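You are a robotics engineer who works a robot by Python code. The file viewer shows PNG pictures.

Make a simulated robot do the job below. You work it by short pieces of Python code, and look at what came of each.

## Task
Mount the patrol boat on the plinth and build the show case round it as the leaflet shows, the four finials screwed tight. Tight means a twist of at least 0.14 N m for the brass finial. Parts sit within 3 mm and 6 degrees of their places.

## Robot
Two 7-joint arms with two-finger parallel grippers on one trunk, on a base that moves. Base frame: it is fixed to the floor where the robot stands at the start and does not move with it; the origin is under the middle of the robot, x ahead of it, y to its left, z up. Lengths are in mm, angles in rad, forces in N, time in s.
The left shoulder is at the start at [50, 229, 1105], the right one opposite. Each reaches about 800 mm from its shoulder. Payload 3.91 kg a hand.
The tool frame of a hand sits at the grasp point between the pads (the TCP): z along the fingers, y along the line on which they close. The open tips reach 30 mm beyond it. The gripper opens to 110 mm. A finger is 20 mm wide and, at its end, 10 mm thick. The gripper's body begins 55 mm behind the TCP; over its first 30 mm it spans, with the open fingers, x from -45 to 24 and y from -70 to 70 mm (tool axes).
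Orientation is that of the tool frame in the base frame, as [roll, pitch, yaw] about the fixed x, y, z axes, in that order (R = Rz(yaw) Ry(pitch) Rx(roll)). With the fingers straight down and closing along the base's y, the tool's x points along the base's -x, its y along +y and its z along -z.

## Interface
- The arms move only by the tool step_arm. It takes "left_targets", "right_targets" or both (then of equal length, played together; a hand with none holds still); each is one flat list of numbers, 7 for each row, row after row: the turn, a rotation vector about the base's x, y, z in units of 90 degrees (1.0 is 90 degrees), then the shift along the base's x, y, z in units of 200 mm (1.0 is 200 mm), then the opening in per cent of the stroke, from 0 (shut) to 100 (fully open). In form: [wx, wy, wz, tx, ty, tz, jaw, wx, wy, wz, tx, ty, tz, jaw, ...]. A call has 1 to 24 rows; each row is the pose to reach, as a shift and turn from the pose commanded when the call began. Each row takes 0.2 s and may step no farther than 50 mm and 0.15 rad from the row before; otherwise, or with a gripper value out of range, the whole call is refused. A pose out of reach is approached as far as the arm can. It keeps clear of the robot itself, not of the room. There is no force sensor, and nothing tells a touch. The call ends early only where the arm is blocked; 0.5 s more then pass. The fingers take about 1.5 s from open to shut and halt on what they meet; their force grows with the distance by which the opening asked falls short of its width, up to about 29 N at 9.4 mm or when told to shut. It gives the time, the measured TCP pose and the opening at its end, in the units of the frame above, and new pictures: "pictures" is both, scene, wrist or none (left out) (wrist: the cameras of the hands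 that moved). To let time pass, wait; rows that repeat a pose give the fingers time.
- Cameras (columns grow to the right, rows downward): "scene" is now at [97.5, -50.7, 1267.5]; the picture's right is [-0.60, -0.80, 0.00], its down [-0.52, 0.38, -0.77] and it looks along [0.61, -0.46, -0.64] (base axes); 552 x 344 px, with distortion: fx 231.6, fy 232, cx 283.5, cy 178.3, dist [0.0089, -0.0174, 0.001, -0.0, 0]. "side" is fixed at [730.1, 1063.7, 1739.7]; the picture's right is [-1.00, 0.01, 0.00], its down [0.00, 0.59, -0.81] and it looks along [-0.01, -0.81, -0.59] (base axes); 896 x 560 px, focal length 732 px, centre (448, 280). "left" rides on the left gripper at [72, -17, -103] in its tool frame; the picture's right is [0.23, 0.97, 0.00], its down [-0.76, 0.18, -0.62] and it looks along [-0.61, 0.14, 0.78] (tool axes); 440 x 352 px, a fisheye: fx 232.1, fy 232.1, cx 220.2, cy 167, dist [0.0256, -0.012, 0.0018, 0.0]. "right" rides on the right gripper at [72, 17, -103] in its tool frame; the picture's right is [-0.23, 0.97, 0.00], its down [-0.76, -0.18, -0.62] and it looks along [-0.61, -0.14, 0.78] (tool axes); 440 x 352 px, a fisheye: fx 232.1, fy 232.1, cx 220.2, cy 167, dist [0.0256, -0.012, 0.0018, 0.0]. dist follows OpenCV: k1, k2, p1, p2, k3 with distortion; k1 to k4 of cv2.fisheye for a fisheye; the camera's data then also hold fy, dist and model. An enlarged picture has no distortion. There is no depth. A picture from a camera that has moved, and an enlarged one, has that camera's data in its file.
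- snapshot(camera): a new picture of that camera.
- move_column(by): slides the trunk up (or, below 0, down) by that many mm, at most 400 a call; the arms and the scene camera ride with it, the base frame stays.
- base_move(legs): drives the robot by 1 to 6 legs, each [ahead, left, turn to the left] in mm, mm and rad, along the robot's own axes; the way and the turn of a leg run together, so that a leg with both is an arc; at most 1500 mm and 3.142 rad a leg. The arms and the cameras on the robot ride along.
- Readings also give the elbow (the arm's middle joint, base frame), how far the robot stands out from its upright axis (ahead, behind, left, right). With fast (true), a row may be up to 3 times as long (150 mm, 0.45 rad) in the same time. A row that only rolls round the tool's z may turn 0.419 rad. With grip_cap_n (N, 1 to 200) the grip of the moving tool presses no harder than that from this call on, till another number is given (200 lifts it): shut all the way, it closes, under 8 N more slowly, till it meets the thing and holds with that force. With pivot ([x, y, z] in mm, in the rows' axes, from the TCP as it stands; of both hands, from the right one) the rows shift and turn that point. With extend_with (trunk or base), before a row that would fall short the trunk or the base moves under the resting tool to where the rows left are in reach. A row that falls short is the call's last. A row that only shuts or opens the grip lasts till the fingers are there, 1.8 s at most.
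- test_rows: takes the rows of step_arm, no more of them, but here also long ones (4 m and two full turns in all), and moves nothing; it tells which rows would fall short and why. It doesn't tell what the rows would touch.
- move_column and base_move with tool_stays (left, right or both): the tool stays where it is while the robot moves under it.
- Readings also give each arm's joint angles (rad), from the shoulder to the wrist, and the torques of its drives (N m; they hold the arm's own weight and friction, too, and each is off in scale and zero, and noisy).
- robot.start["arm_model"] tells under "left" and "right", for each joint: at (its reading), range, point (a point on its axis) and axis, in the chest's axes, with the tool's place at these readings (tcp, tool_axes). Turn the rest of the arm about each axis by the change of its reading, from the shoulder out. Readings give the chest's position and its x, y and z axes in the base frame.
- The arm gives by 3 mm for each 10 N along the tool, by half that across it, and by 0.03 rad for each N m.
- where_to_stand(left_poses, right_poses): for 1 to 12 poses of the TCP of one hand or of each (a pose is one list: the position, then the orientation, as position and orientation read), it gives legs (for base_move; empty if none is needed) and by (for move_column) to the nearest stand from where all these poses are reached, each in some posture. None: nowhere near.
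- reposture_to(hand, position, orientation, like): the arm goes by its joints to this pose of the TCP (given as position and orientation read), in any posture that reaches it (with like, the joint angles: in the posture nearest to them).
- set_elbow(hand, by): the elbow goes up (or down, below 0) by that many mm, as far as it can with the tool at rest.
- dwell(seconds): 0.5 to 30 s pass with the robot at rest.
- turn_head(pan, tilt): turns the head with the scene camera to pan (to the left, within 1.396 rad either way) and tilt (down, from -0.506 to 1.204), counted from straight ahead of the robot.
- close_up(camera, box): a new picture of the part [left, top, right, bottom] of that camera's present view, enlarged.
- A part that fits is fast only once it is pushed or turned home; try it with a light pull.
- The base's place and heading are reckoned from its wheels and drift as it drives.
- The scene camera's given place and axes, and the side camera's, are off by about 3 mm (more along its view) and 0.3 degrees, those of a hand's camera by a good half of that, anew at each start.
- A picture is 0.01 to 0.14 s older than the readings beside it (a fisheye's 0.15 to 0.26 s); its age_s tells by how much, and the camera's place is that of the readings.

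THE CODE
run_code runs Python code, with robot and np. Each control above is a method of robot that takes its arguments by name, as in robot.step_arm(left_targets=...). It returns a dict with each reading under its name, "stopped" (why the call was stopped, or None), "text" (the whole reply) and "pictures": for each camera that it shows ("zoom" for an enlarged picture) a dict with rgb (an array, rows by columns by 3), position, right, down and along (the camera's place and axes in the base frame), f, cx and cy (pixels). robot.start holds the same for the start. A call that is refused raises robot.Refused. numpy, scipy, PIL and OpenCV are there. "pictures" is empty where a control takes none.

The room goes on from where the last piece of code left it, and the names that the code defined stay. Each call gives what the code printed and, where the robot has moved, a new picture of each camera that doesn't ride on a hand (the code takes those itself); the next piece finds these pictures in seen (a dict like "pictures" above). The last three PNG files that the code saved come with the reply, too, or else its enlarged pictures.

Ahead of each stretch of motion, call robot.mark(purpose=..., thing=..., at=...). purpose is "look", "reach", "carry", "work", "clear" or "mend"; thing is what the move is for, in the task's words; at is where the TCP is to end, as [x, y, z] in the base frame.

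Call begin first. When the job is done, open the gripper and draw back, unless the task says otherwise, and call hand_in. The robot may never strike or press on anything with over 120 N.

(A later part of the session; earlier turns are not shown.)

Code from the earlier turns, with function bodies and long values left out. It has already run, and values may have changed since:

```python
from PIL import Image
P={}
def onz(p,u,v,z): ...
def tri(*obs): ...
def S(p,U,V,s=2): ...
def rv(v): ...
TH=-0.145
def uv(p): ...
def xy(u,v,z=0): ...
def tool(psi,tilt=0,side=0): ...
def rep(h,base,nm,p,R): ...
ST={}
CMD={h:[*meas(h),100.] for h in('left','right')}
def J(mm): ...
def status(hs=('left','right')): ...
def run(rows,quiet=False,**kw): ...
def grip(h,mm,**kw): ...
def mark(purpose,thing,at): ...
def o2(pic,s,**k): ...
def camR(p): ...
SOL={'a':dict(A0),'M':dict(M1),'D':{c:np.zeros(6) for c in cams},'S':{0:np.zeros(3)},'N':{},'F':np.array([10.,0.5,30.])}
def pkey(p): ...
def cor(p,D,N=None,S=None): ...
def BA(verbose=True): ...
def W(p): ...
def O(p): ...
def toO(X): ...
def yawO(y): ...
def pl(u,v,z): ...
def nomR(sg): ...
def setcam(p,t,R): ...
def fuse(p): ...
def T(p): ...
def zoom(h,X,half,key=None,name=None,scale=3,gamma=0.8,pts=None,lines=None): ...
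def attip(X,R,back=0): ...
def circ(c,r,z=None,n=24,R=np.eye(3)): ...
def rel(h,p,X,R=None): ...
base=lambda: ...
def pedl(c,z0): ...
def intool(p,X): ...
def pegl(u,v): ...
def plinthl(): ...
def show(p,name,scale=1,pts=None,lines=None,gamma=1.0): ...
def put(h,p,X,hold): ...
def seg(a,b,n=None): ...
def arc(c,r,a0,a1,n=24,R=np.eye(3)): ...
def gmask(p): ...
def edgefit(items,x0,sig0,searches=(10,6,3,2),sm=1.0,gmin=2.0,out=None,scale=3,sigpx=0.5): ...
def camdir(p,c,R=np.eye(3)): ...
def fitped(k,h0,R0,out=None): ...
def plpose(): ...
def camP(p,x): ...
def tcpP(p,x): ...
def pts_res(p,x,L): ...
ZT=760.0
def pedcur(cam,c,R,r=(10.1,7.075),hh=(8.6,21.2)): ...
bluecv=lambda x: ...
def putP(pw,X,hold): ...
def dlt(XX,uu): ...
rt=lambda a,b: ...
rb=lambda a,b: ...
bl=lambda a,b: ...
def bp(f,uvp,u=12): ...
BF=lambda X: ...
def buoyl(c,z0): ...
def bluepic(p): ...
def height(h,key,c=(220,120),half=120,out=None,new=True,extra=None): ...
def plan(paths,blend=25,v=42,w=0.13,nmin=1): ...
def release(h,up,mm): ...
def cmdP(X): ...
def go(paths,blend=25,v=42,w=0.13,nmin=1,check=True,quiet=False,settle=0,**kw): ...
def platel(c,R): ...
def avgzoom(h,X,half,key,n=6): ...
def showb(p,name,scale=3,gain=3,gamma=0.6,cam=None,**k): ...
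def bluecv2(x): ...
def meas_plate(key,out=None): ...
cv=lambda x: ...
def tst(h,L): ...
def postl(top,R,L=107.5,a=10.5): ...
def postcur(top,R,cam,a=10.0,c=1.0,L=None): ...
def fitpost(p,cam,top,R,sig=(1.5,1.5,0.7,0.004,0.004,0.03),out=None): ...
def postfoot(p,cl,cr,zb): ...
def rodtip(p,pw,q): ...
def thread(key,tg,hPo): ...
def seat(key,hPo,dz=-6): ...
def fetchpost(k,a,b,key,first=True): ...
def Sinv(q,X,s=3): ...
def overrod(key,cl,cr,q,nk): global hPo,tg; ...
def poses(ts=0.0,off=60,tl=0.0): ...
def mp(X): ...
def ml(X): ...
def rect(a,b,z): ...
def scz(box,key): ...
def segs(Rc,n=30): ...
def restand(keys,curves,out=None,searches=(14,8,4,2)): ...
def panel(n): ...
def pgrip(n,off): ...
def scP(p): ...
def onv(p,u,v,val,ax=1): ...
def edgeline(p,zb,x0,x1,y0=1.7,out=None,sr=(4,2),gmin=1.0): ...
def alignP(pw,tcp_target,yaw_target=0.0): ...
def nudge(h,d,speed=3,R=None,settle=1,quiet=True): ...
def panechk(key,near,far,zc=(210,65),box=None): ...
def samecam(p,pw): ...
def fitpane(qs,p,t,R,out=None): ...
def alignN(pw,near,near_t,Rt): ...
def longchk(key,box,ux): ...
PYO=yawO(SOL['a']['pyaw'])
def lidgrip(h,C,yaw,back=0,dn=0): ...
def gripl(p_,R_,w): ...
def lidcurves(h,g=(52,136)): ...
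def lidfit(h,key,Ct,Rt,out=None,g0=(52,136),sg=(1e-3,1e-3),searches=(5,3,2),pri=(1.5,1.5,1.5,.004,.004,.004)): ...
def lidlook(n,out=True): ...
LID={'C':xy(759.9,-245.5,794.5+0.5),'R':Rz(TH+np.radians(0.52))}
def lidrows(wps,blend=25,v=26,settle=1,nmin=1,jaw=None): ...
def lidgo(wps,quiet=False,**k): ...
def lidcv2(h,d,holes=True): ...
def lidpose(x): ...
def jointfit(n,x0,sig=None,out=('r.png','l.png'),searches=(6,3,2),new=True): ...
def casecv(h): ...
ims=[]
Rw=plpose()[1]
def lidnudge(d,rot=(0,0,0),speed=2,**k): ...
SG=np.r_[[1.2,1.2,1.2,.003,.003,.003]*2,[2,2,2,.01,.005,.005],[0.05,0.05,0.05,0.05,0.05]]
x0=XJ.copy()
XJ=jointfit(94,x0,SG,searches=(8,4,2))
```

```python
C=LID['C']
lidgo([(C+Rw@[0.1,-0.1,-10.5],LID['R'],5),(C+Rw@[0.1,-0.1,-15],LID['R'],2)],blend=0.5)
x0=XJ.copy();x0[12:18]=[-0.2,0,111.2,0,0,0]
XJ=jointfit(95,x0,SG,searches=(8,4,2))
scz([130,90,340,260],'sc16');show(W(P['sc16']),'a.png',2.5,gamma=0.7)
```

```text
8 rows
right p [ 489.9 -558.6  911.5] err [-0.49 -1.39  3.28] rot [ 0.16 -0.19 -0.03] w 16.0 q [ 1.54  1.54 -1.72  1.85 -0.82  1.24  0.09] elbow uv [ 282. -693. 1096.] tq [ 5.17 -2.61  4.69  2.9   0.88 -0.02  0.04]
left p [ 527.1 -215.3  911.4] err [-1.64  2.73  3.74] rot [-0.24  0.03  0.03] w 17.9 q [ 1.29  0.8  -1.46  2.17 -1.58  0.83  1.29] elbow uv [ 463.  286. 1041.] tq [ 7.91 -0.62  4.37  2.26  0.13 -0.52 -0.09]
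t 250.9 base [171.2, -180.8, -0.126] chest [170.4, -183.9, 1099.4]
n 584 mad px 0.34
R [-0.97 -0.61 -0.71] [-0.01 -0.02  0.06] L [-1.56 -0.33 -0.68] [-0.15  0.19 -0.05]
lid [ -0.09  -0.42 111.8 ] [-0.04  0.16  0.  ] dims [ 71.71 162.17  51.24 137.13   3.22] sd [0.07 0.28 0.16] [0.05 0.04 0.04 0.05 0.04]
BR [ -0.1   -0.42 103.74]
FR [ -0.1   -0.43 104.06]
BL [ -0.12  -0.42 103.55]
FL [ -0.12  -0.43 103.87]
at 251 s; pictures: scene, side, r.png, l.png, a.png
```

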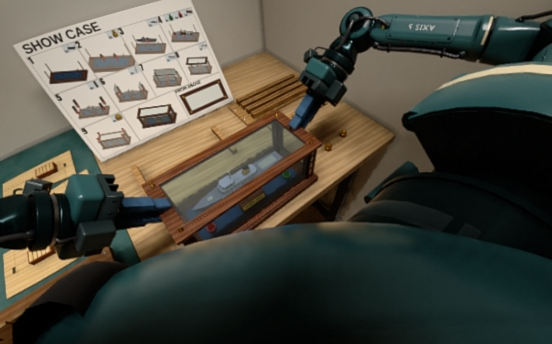

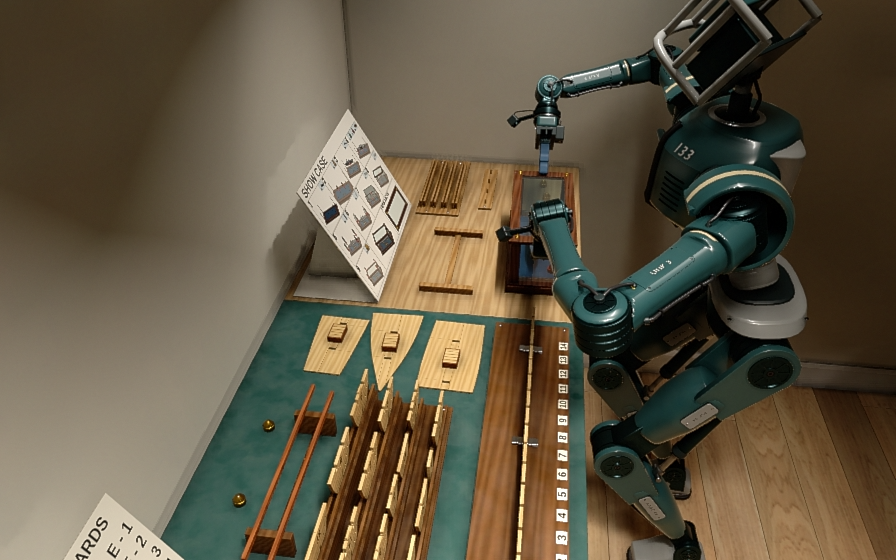

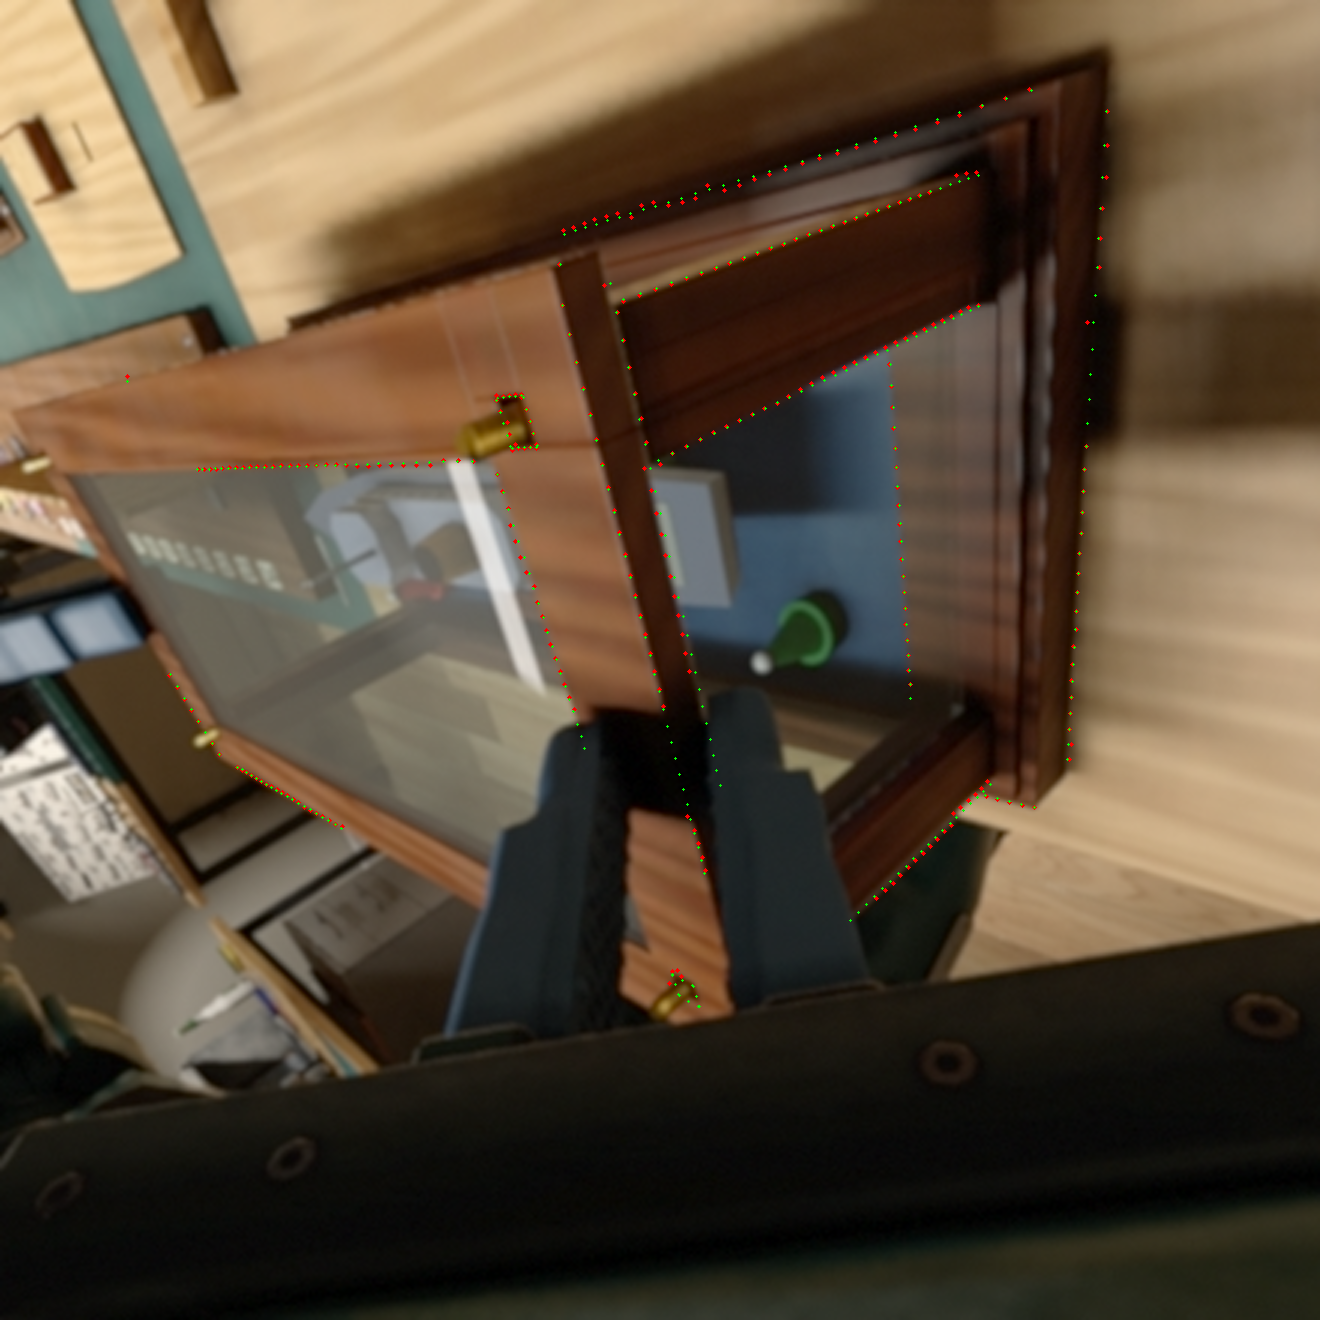

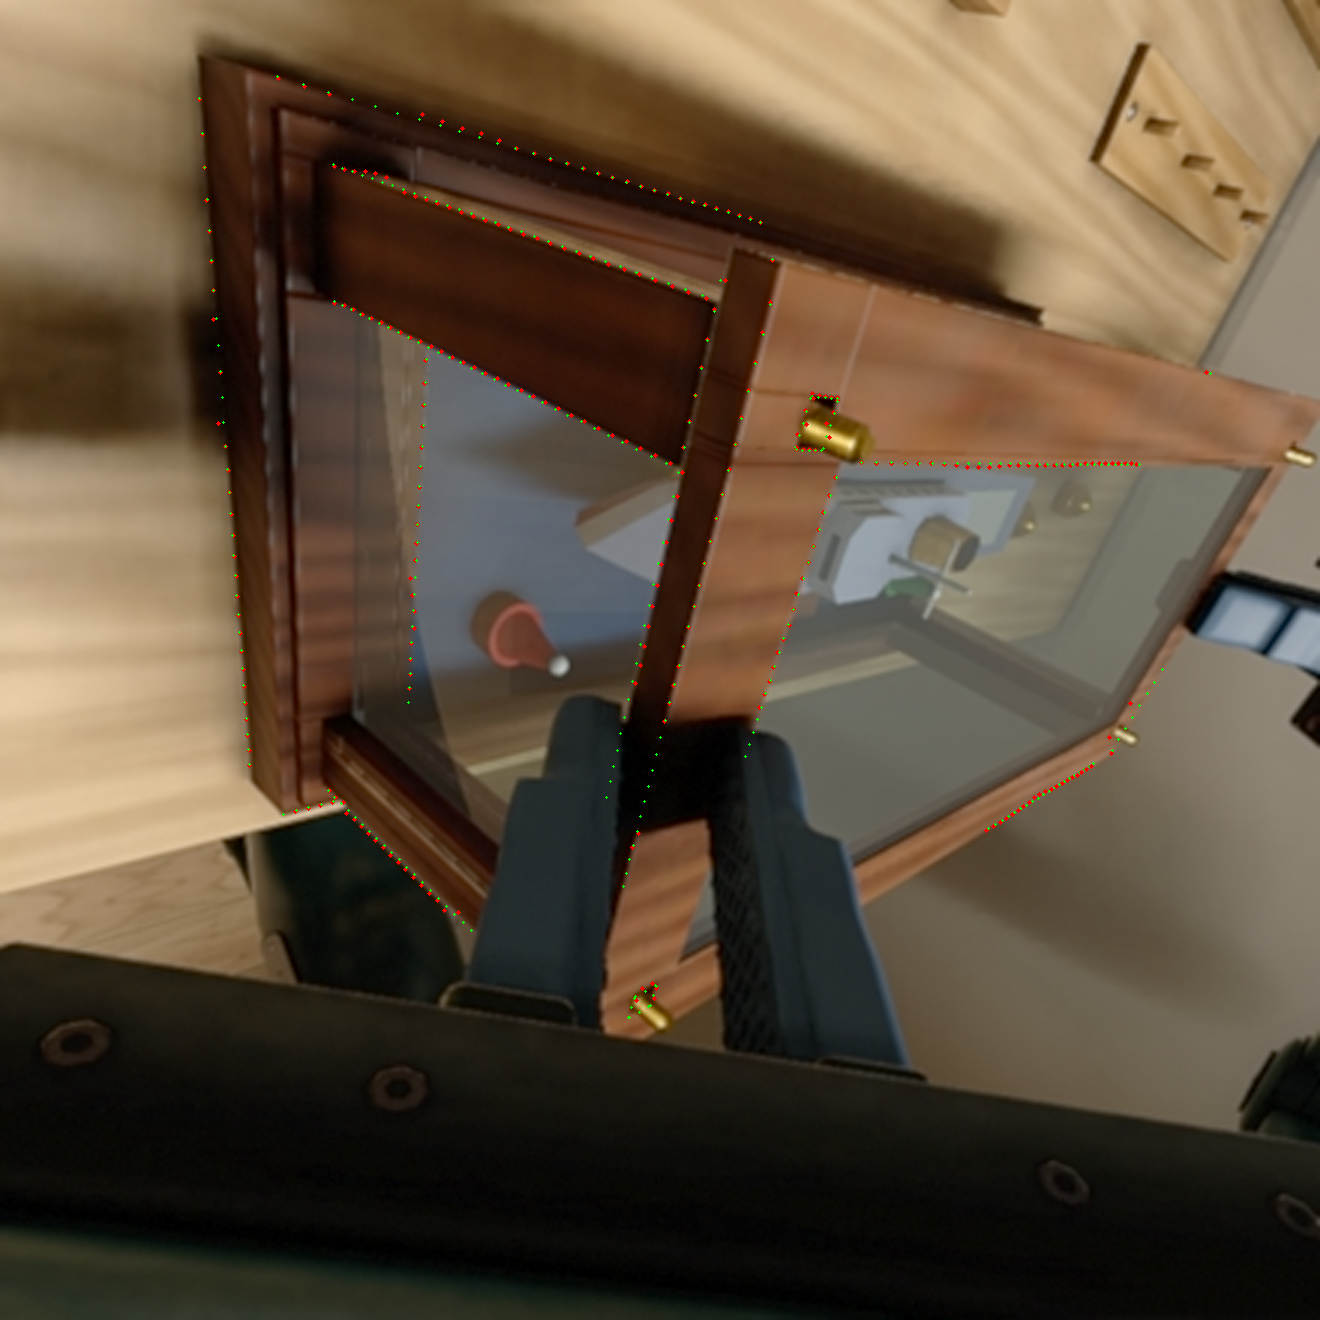

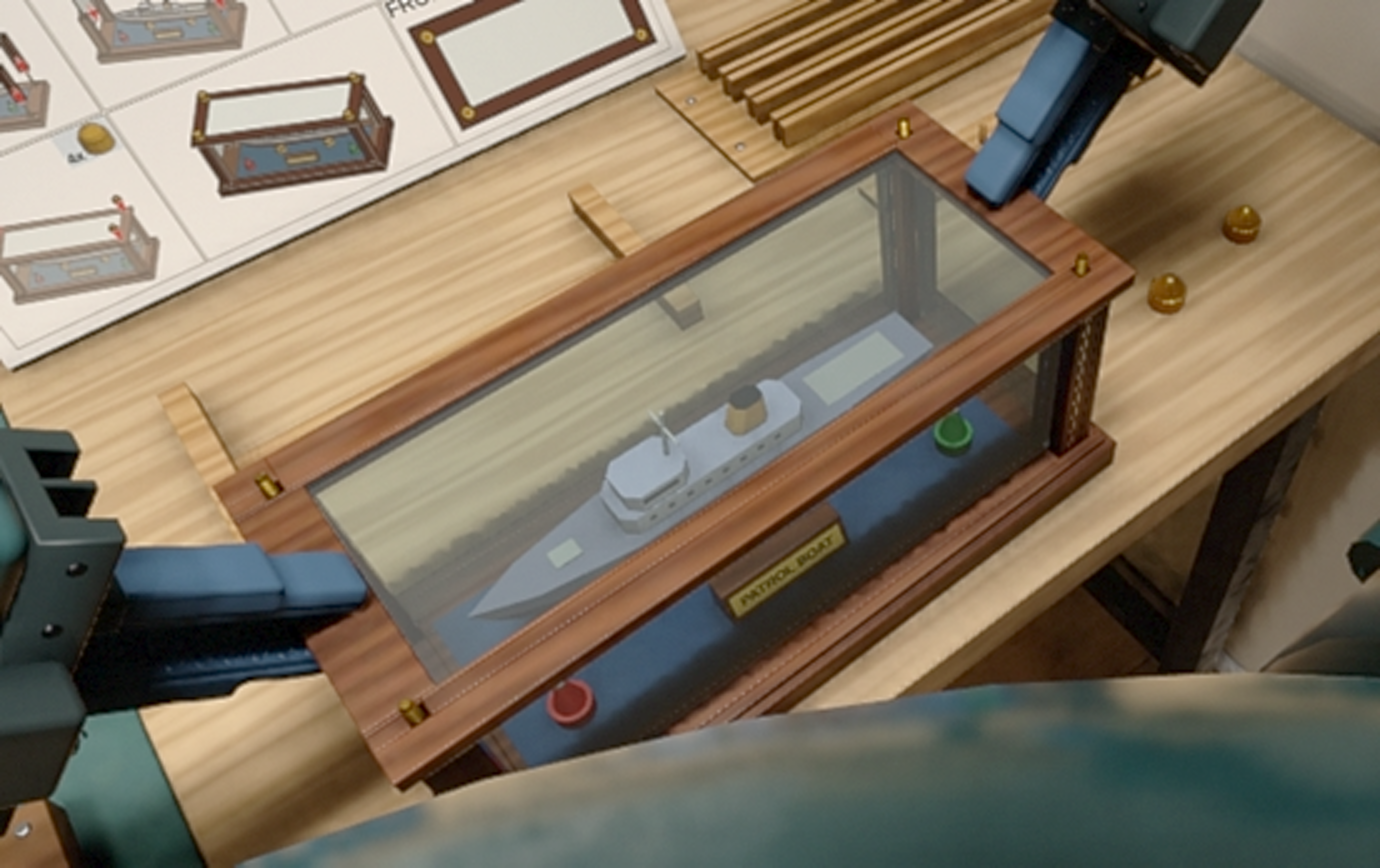

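```python
mark('clear','lid',CMD['right'][0]-35*CMD['right'][1][:,2])
run({h:[(CMD[h][0]+[0,0,3.5],CMD[h][1],CMD[h][2])] for h in('right','left')},quiet=True);grip(['right','left'],28,quiet=True,grip_cap_n=200)
f1=toO(SOL['M']['fin1top']);f2=toO(SOL['M']['fin2top']);print(uv(f1),uv(f2))
g=np.array([f1[0],f1[1],ZT+31.5]);Rf=tool(TH+0.35)
mark('reach','finial',g)
cr,Rr=CMD['right'][:2];cl,Rl=CMD['left'][:2]
go({'right':[(cr-28*Rr[:,2],None,J(30)),(g+xy(3,6,105),tool(TH+0.2,0,0.2),J(34)),(g+[0,0,55],Rf,J(34)),(g+[0,0,26],Rf,J(34))],
    'left':[(cl-28*Rl[:,2],None,J(30)),(xy(570,0,1010),tool(TH-0.3),J(34))]},blend=20,settle=1)
p=avgzoom('right',[220,135],55,'r96',3)
fl=lambda c:[circ([c[0],c[1],z],r) for z,r in((760,10.4),(770,10.4),(779,1.5))]
showb(p,'a.png',3,gain=1.0,gamma=0.8,lines=fl(f1))
```

```text
[ 550.85 -574.76  779.25] [ 561.67 -646.43  778.89]
right p [ 461.  -648.3  816.6] err [-1.02  0.03 -0.9 ] rot [ 0.16 -0.03 -0.06] w 33.9 q [ 1.41  1.52 -1.72  1.98 -1.7   1.29  0.14] elbow uv [ 288. -691. 1089.] tq [ 6.49  0.97  5.87  1.26  0.07 -0.12  0.12]
left p [ 563.4  -82.8 1009. ] err [-0.62 -0.44 -1.  ] rot [ 0.07  0.22 -0.06] w 34.2 q [ 1.77  0.78 -1.46  2.05 -1.32  1.73  0.99] elbow uv [ 468.  276. 1150.] tq [11.13  0.26  5.81 -0.69 -0.06  0.13  0.05]
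t 254.8 base [171.2, -180.8, -0.126] chest [170.6, -183.2, 1100.3]
at 255 s; pictures: scene, side, a.png
```

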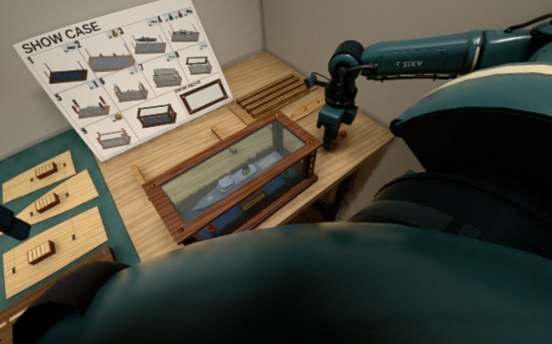

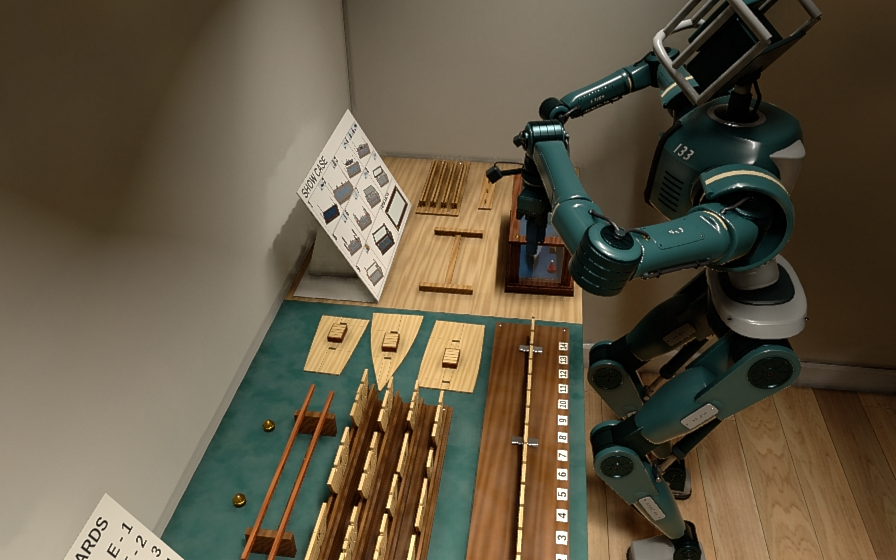

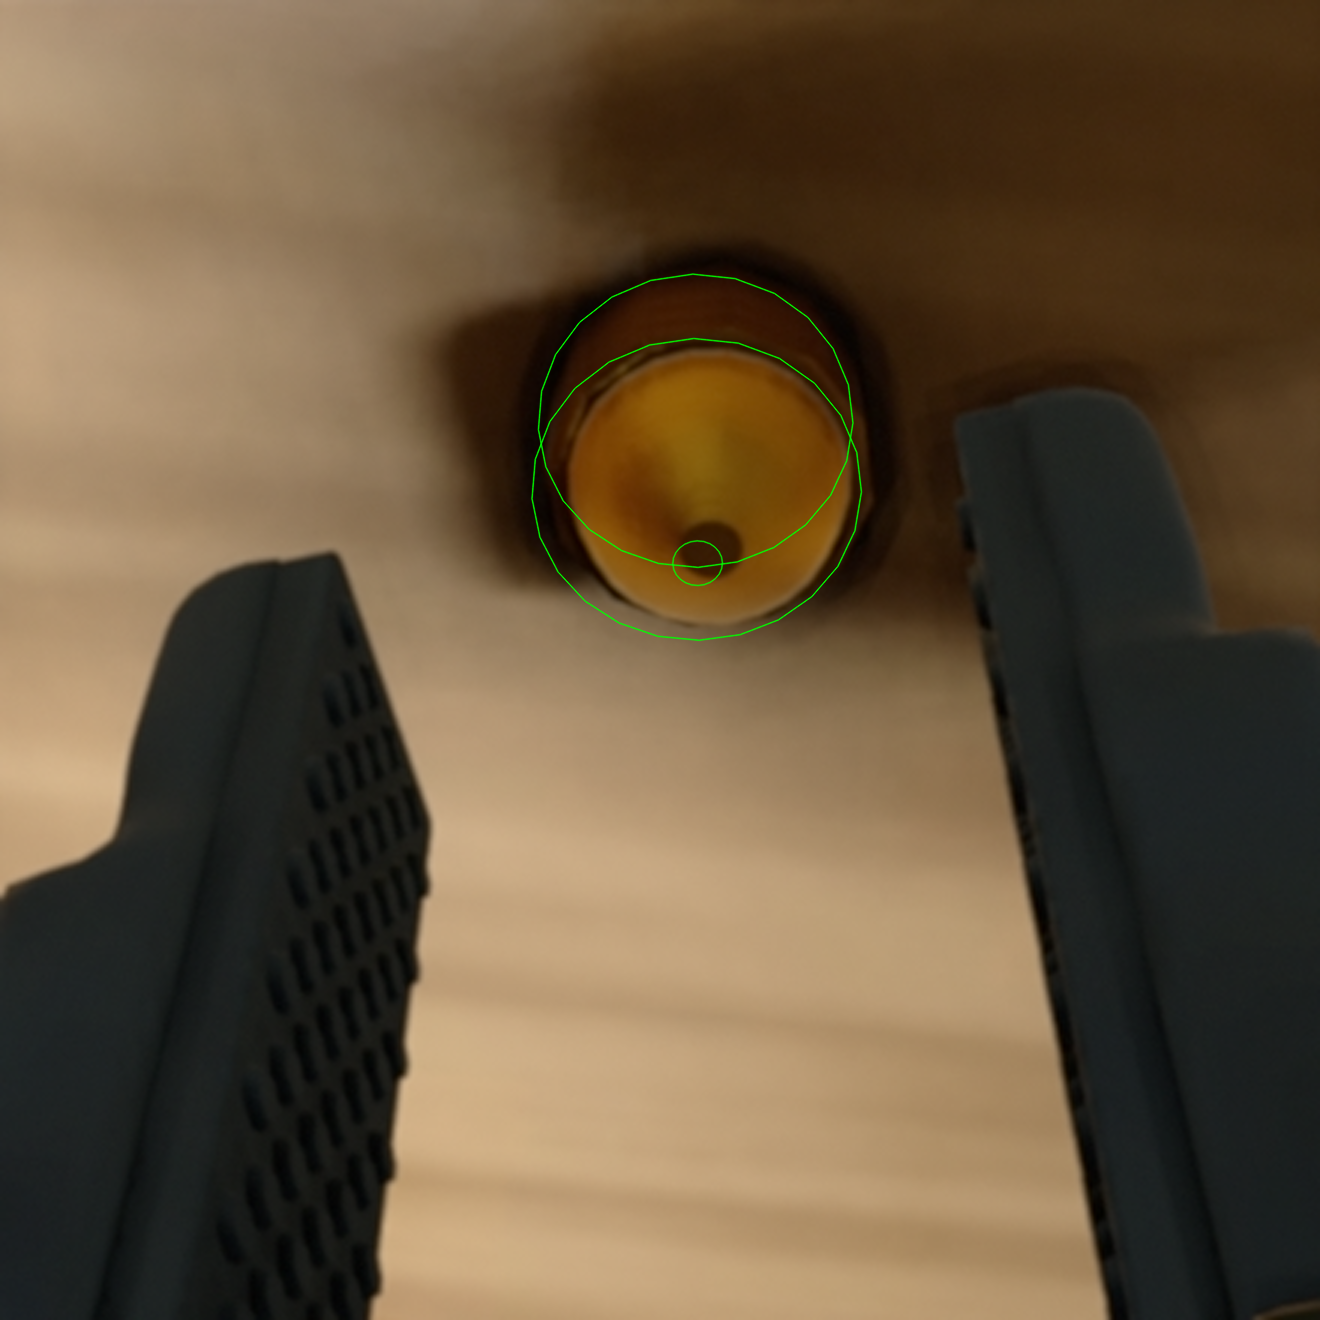

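```python
import inspect
status()
```

```text
left p [ 563.4  -82.8 1009. ] err [-0.62 -0.44 -1.  ] rot [ 0.07  0.22 -0.06] w 34.2 q [ 1.77  0.78 -1.46  2.05 -1.32  1.73  0.99] elbow uv [ 468.  276. 1150.] tq [11.13  0.26  5.81 -0.69 -0.06  0.13  0.05]
right p [ 461.  -648.3  816.6] err [-1.02  0.03 -0.9 ] rot [ 0.16 -0.03 -0.06] w 33.9 q [ 1.41  1.52 -1.72  1.98 -1.7   1.29  0.14] elbow uv [ 288. -691. 1089.] tq [ 6.49  0.97  5.87  1.26  0.07 -0.12  0.12]
t 254.8 base [171.2, -180.8, -0.126] chest [170.6, -183.2, 1100.3]
at 255 s; pictures: none, as the robot has not moved
```

```python
p=avgzoom('right',[f1[0],f1[1],770],40,'r97',n=4)
q=O(p);print(q['position'],p['tcp'][0])
print(onz(*S(O(P['r96']),710,549,3),779))
showb(p,'a.png',3,1.3,0.7,lines=fl(f1))
showb(p,'b.png',3,1.3,0.7)
```

```text
[ 537.37 -648.47  920.9 ] [ 461.5  -647.29  816.72]
[ 462.93 -649.12  779.  ]
at 255 s; pictures: a.png, b.png
```

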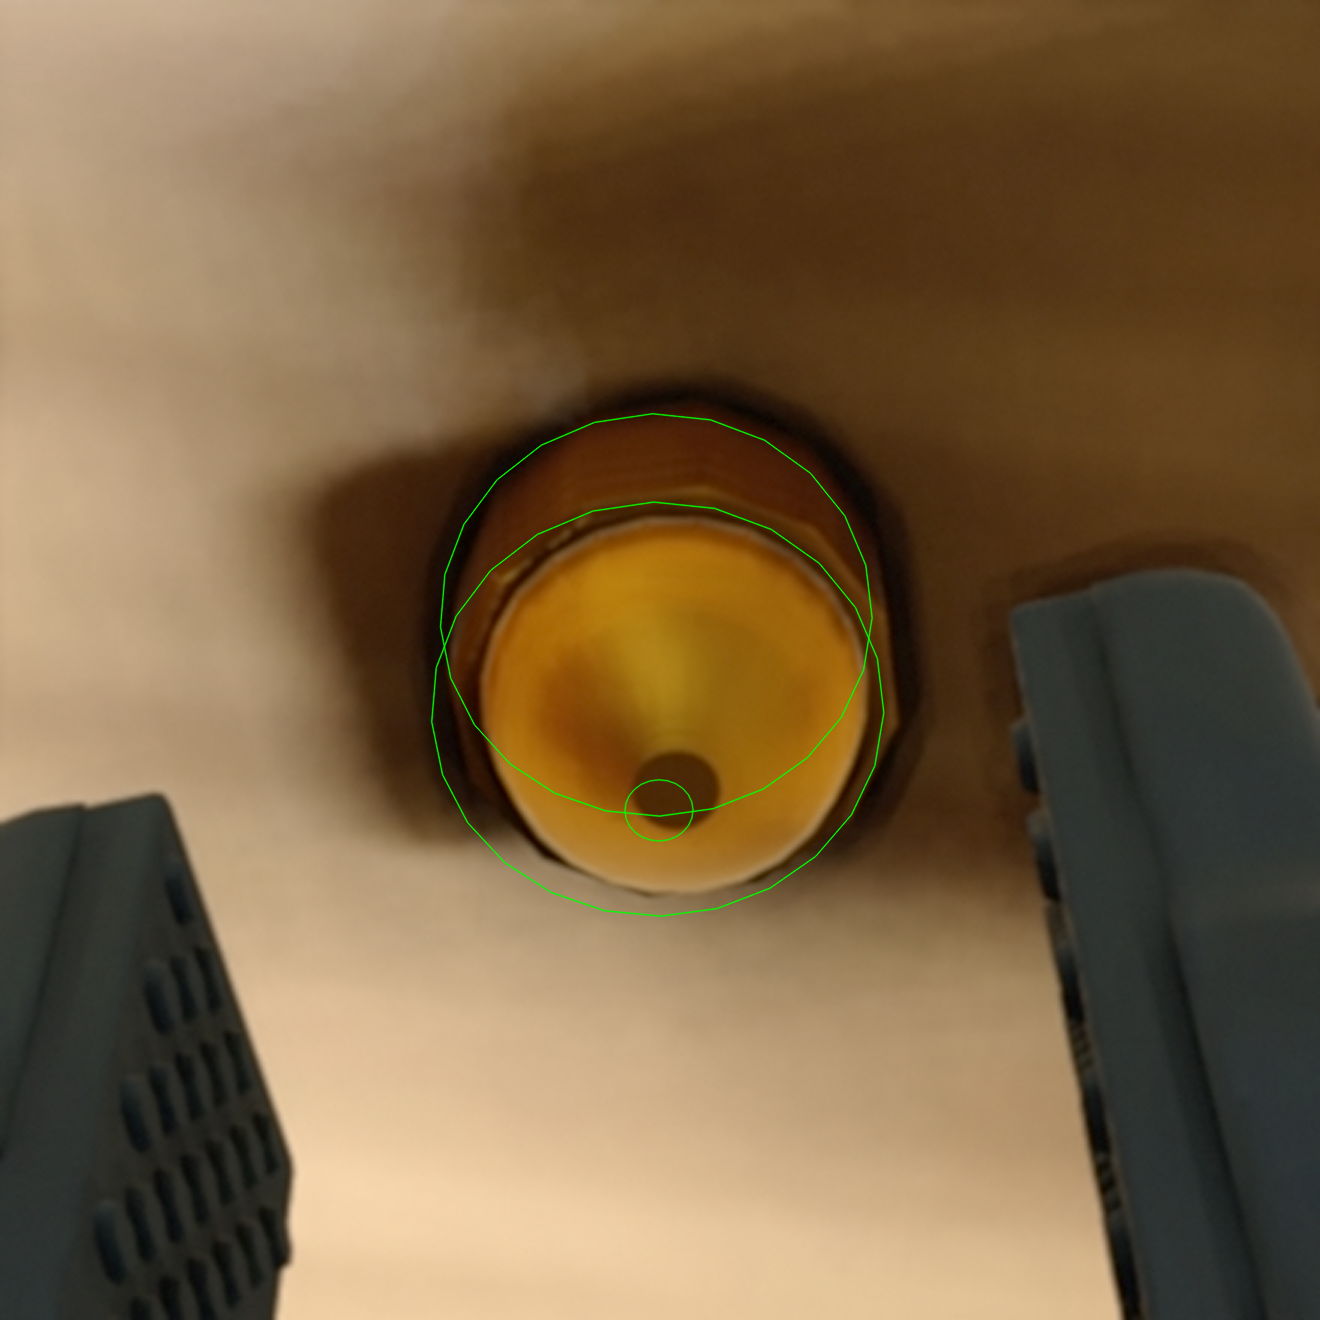

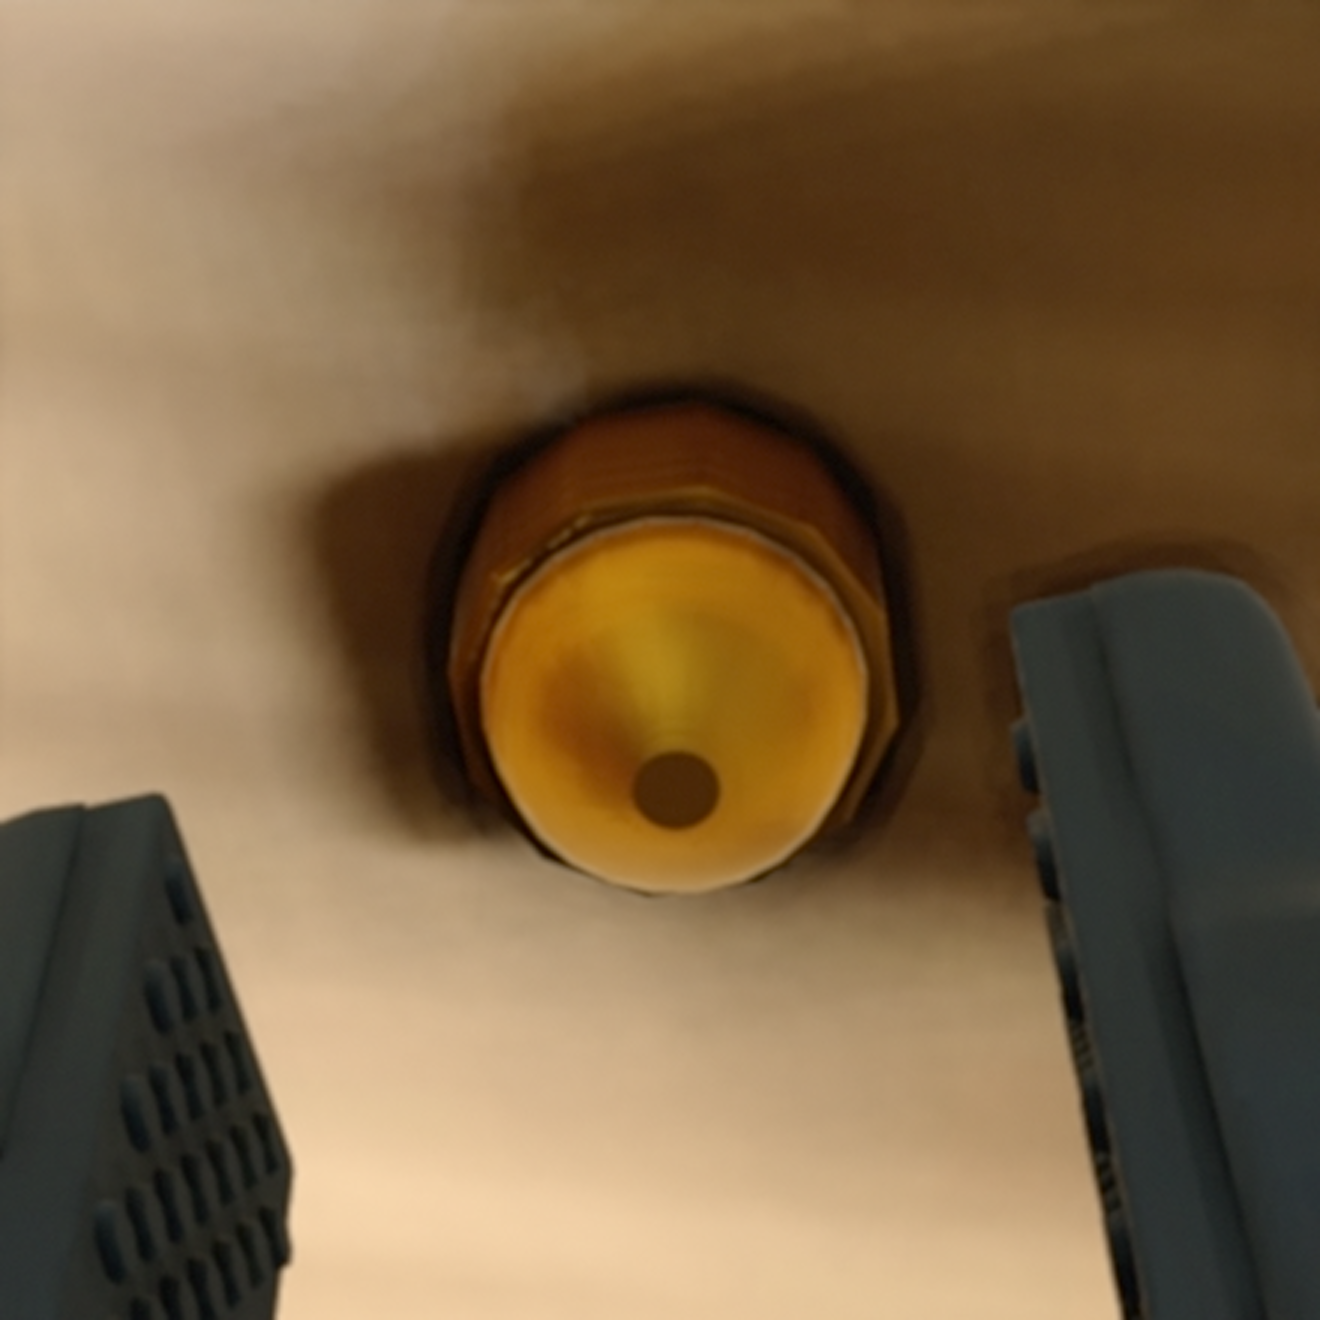

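```python
q=O(P['r97'])
V=np.array([onz(*S(q,U,V_,3),770) for U,V_ in [(897,720),(885,615),(810,525),(710,488),(585,515),(500,578),(450,665)]])
tip=onz(*S(q,676,790,3),779);print(tip)
d=V[:,:2]-tip[:2];print(np.hypot(*d.T),np.degrees(np.arctan2(d[:,1],d[:,0]))%30)
def finc(c,a,R=np.eye(3),r=10.55,h=10,r2=8.8,h2=12,r3=1.95,h3=19):
    c=np.array(c,float);out=[]
    for z in(0,h): out.append([c+R@np.array([r*np.cos(a+k*np.pi/6),r*np.sin(a+k*np.pi/6),z]) for k in range(13)])
    out.append(circ(c+R@[0,0,h2],r2,R=R));out.append(circ(c+R@[0,0,h3],r3,R=R));return [np.array(o) for o in out]
a0=np.radians(np.median(np.degrees(np.arctan2(d[:,1],d[:,0]))%30))
showb(P['r97'],'a.png',3,1.3,0.7,lines=finc([tip[0],tip[1],760],a0))
for nm,X in(('BR',[56,-146,143.3]),('FR',[-56,-146,143.3])):
    print(uv(cmdP(X)));rep('right',base(),nm,cmdP(X),tool(TH))
```

```text
[ 462.98 -649.11  779.  ]
[10.35 10.32 10.24 10.16  9.67  9.77 10.34] [22.37 21.77 23.08 20.21 23.27 22.15 19.82]
[ 619.54 -452.12  926.79]
right BR d=377 margin 0.47 [ 1.77  1.14 -1.75  1.94 -1.5   1.54  0.81] elbow v -656..-633 z 1002..1125
[ 507.62 -456.16  926.79]
right FR d=269 margin 0.15 [-0.36  1.97  0.29  2.36 -1.37  1.24  0.9 ] elbow v -688..-582 z 1012..1325
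at 255 s; pictures: a.png
```

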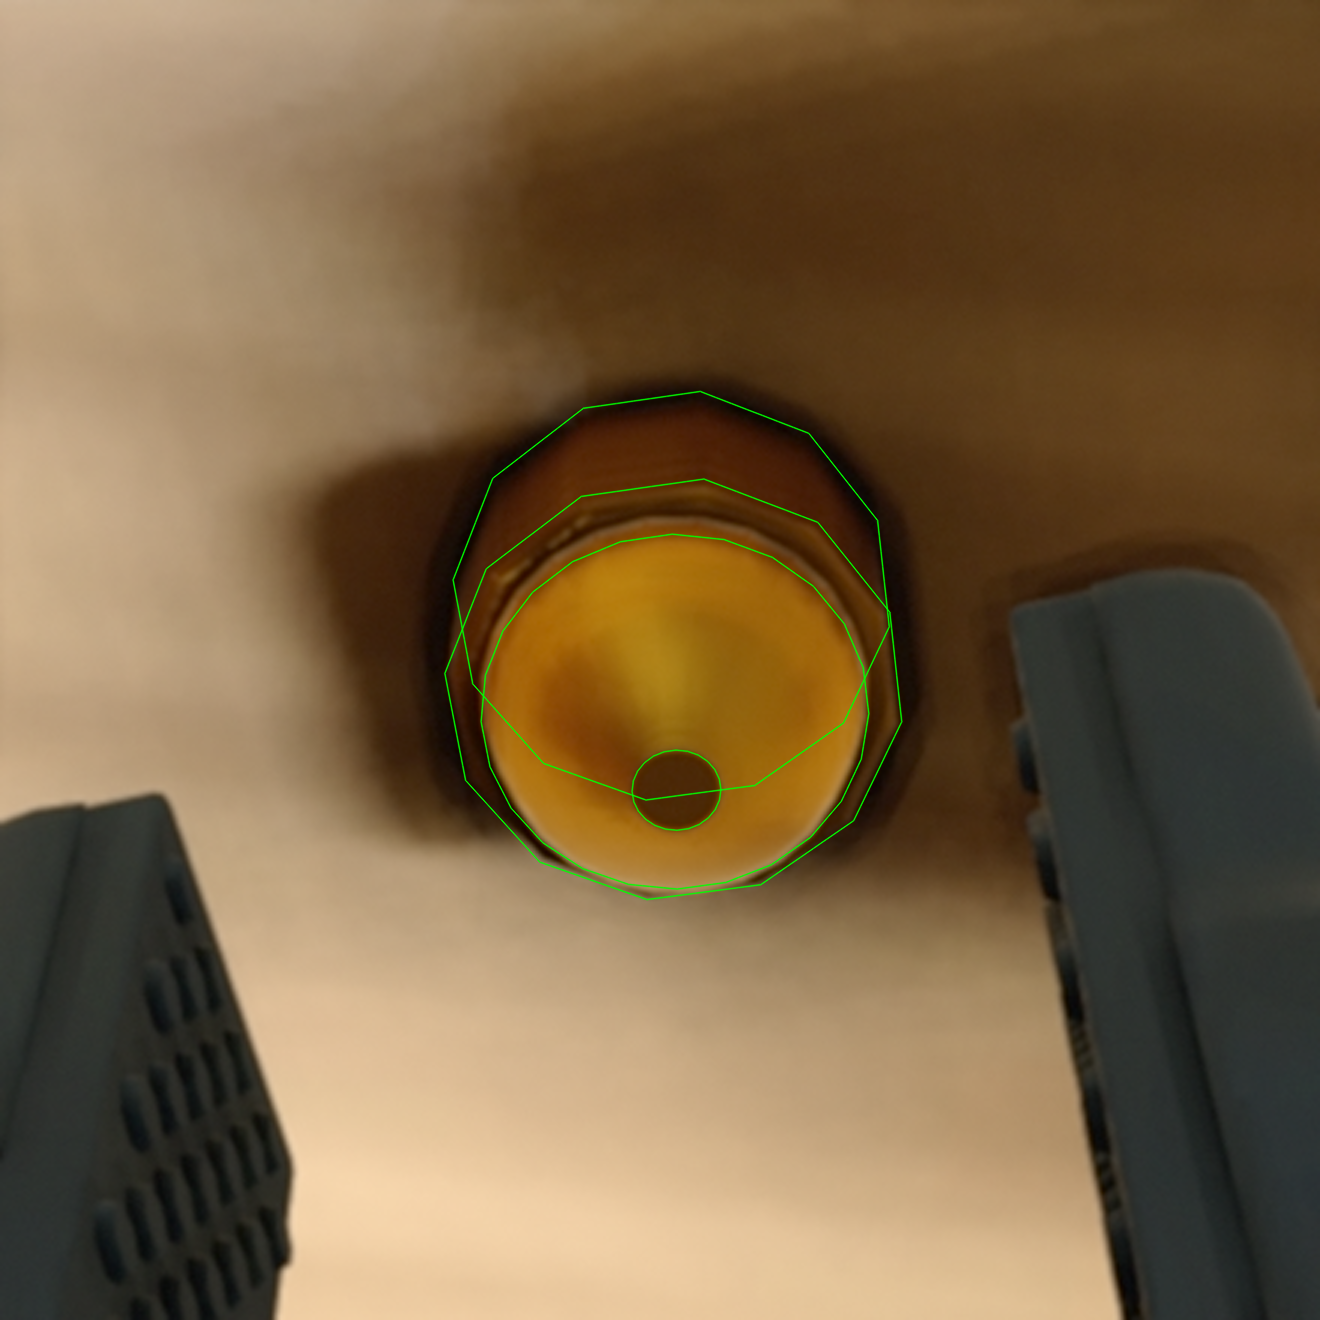

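```python
Rf=tool(np.radians(7));g=np.array([463.6,-650.0,ZT+32.0])
mark('reach','brass finial',g)
go({'right':[(g,Rf,J(30),20)]},settle=1)
p=avgzoom('right',[463,-649,770],40,'r98',n=4)
print(p['tcp'][0])
showb(p,'a.png',3,1.3,0.7,lines=finc([tip[0],tip[1],760],a0,r=10.35,h2=11.2,r2=9))
```

```text
right p [ 462.2 -650.2  791.2] err [-1.4 -0.2 -0.8] rot [ 0.44 -0.    0.22] w 29.5 q [ 1.36  1.5  -1.75  1.94 -1.73  1.22  0.22] elbow uv [ 299. -691. 1086.] tq [ 6.71  1.09  5.65  1.    0.04 -0.05  0.11]
t 255.9 base [171.2, -180.8, -0.126] chest [170.5, -183.1, 1100.3]
[ 462.76 -650.06  791.53]
at 256 s; pictures: scene, side, a.png
```

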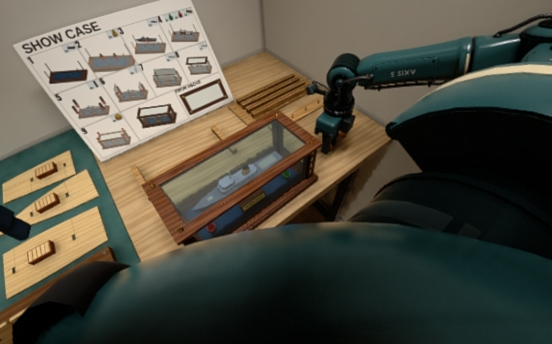

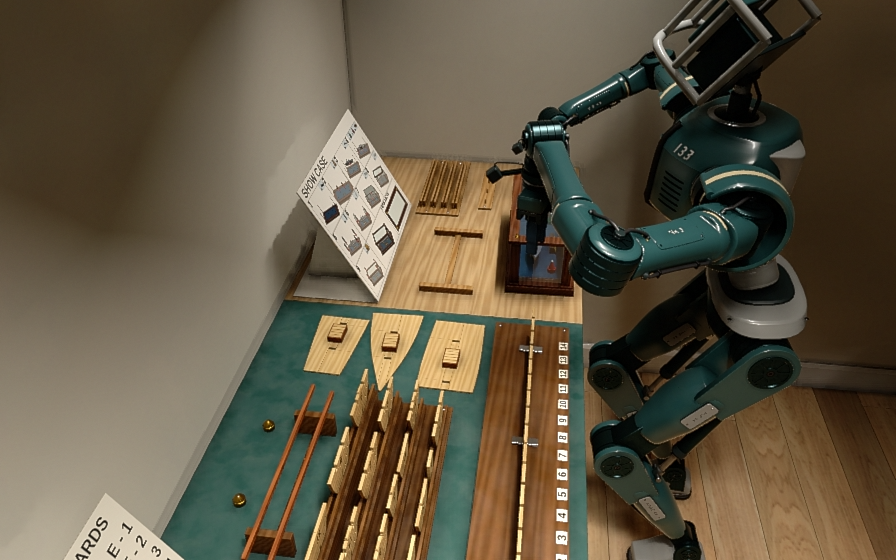

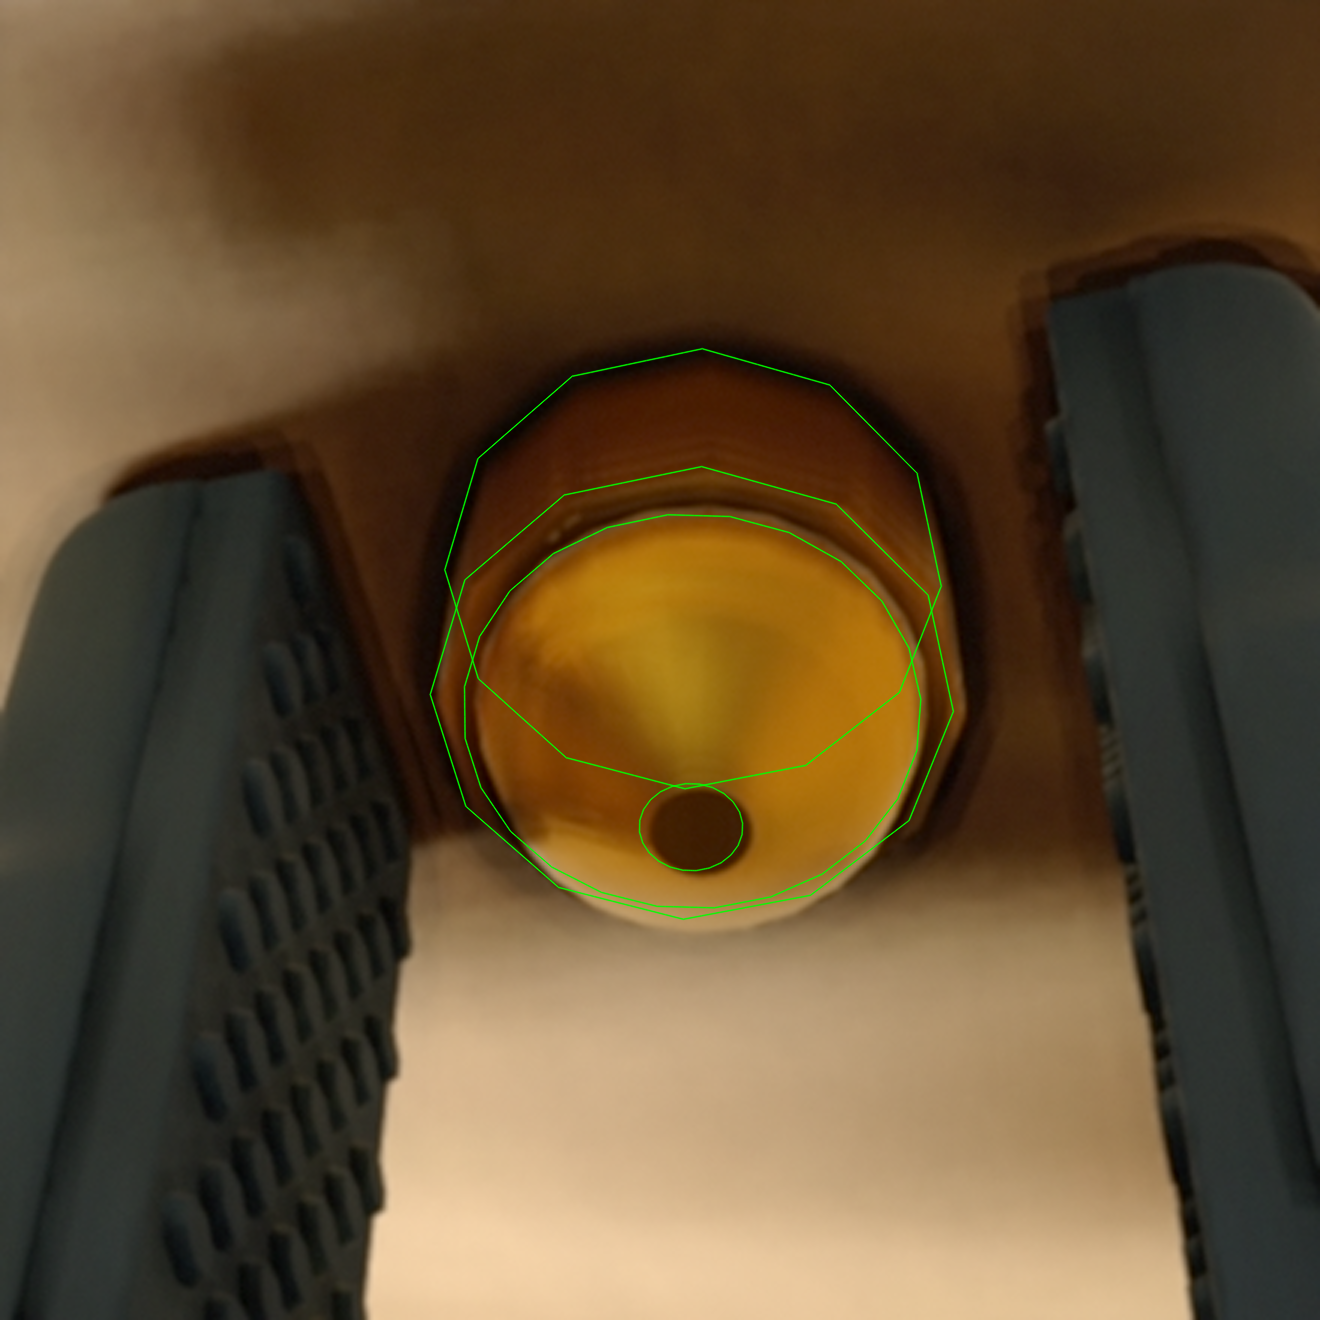

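```python
q=T(P['r98'])
print('tip',onz(*S(q,701,830,3),12.5),onz(*S(q,701,830,3),13.5))
print('L finger tip',onz(*S(q,282,470,3),30),onz(*S(q,412,850,3),30))
print('R finger tip',onz(*S(q,1050,303,3),30))
print('tri',tri([S(O(P['r97']),676,790,3),S(O(P['r98']),701,830,3)]))
print(ST["right joints allow a turn about the tool's z of"])
```

```text
tip [ 0.13 -0.48 12.5 ] [-0.5  -0.63 13.5 ]
L finger tip [  9.68 -15.6   30.  ] [ -9.12 -15.45  30.  ]
R finger tip [ 9.82 15.81 30.  ]
Traceback (most recent call last):
  File "code159", line 5, in <module>
    print('tri',tri([S(O(P['r97']),676,790,3),S(O(P['r98']),701,830,3)]))
                ~~~^^^^^^^^^^^^^^^^^^^^^^^^^^^^^^^^^^^^^^^^^^^^^^^^^^^^^
  File "code6", line 35, in tri
    for p,u,v in obs:
        ^^^^^
ValueError: not enough values to unpack (expected 3, got 2)
at 256 s; pictures: none, as the robot has not moved
```

```python
grip('right',0,grip_cap_n=18)
p=avgzoom('right',[463,-649,770],40,'r99',n=3)
showb(p,'a.png',3,1.3,0.7)
print(ST["right joints allow a turn about the tool's z of"])
```

```text
right p [ 462.2 -650.3  791.4] err [-1.4 -0.3 -0.6] rot [ 0.44 -0.    0.22] w 19.8 q [ 1.36  1.5  -1.75  1.95 -1.73  1.22  0.22] elbow uv [ 299. -691. 1086.] tq [7.17 1.31 6.   1.3  0.15 0.03 0.06]
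t 256.9 base [171.2, -180.8, -0.126] chest [170.5, -183.2, 1100.3]
[2.618, -3.142]
at 257 s; pictures: scene, side, a.png
```

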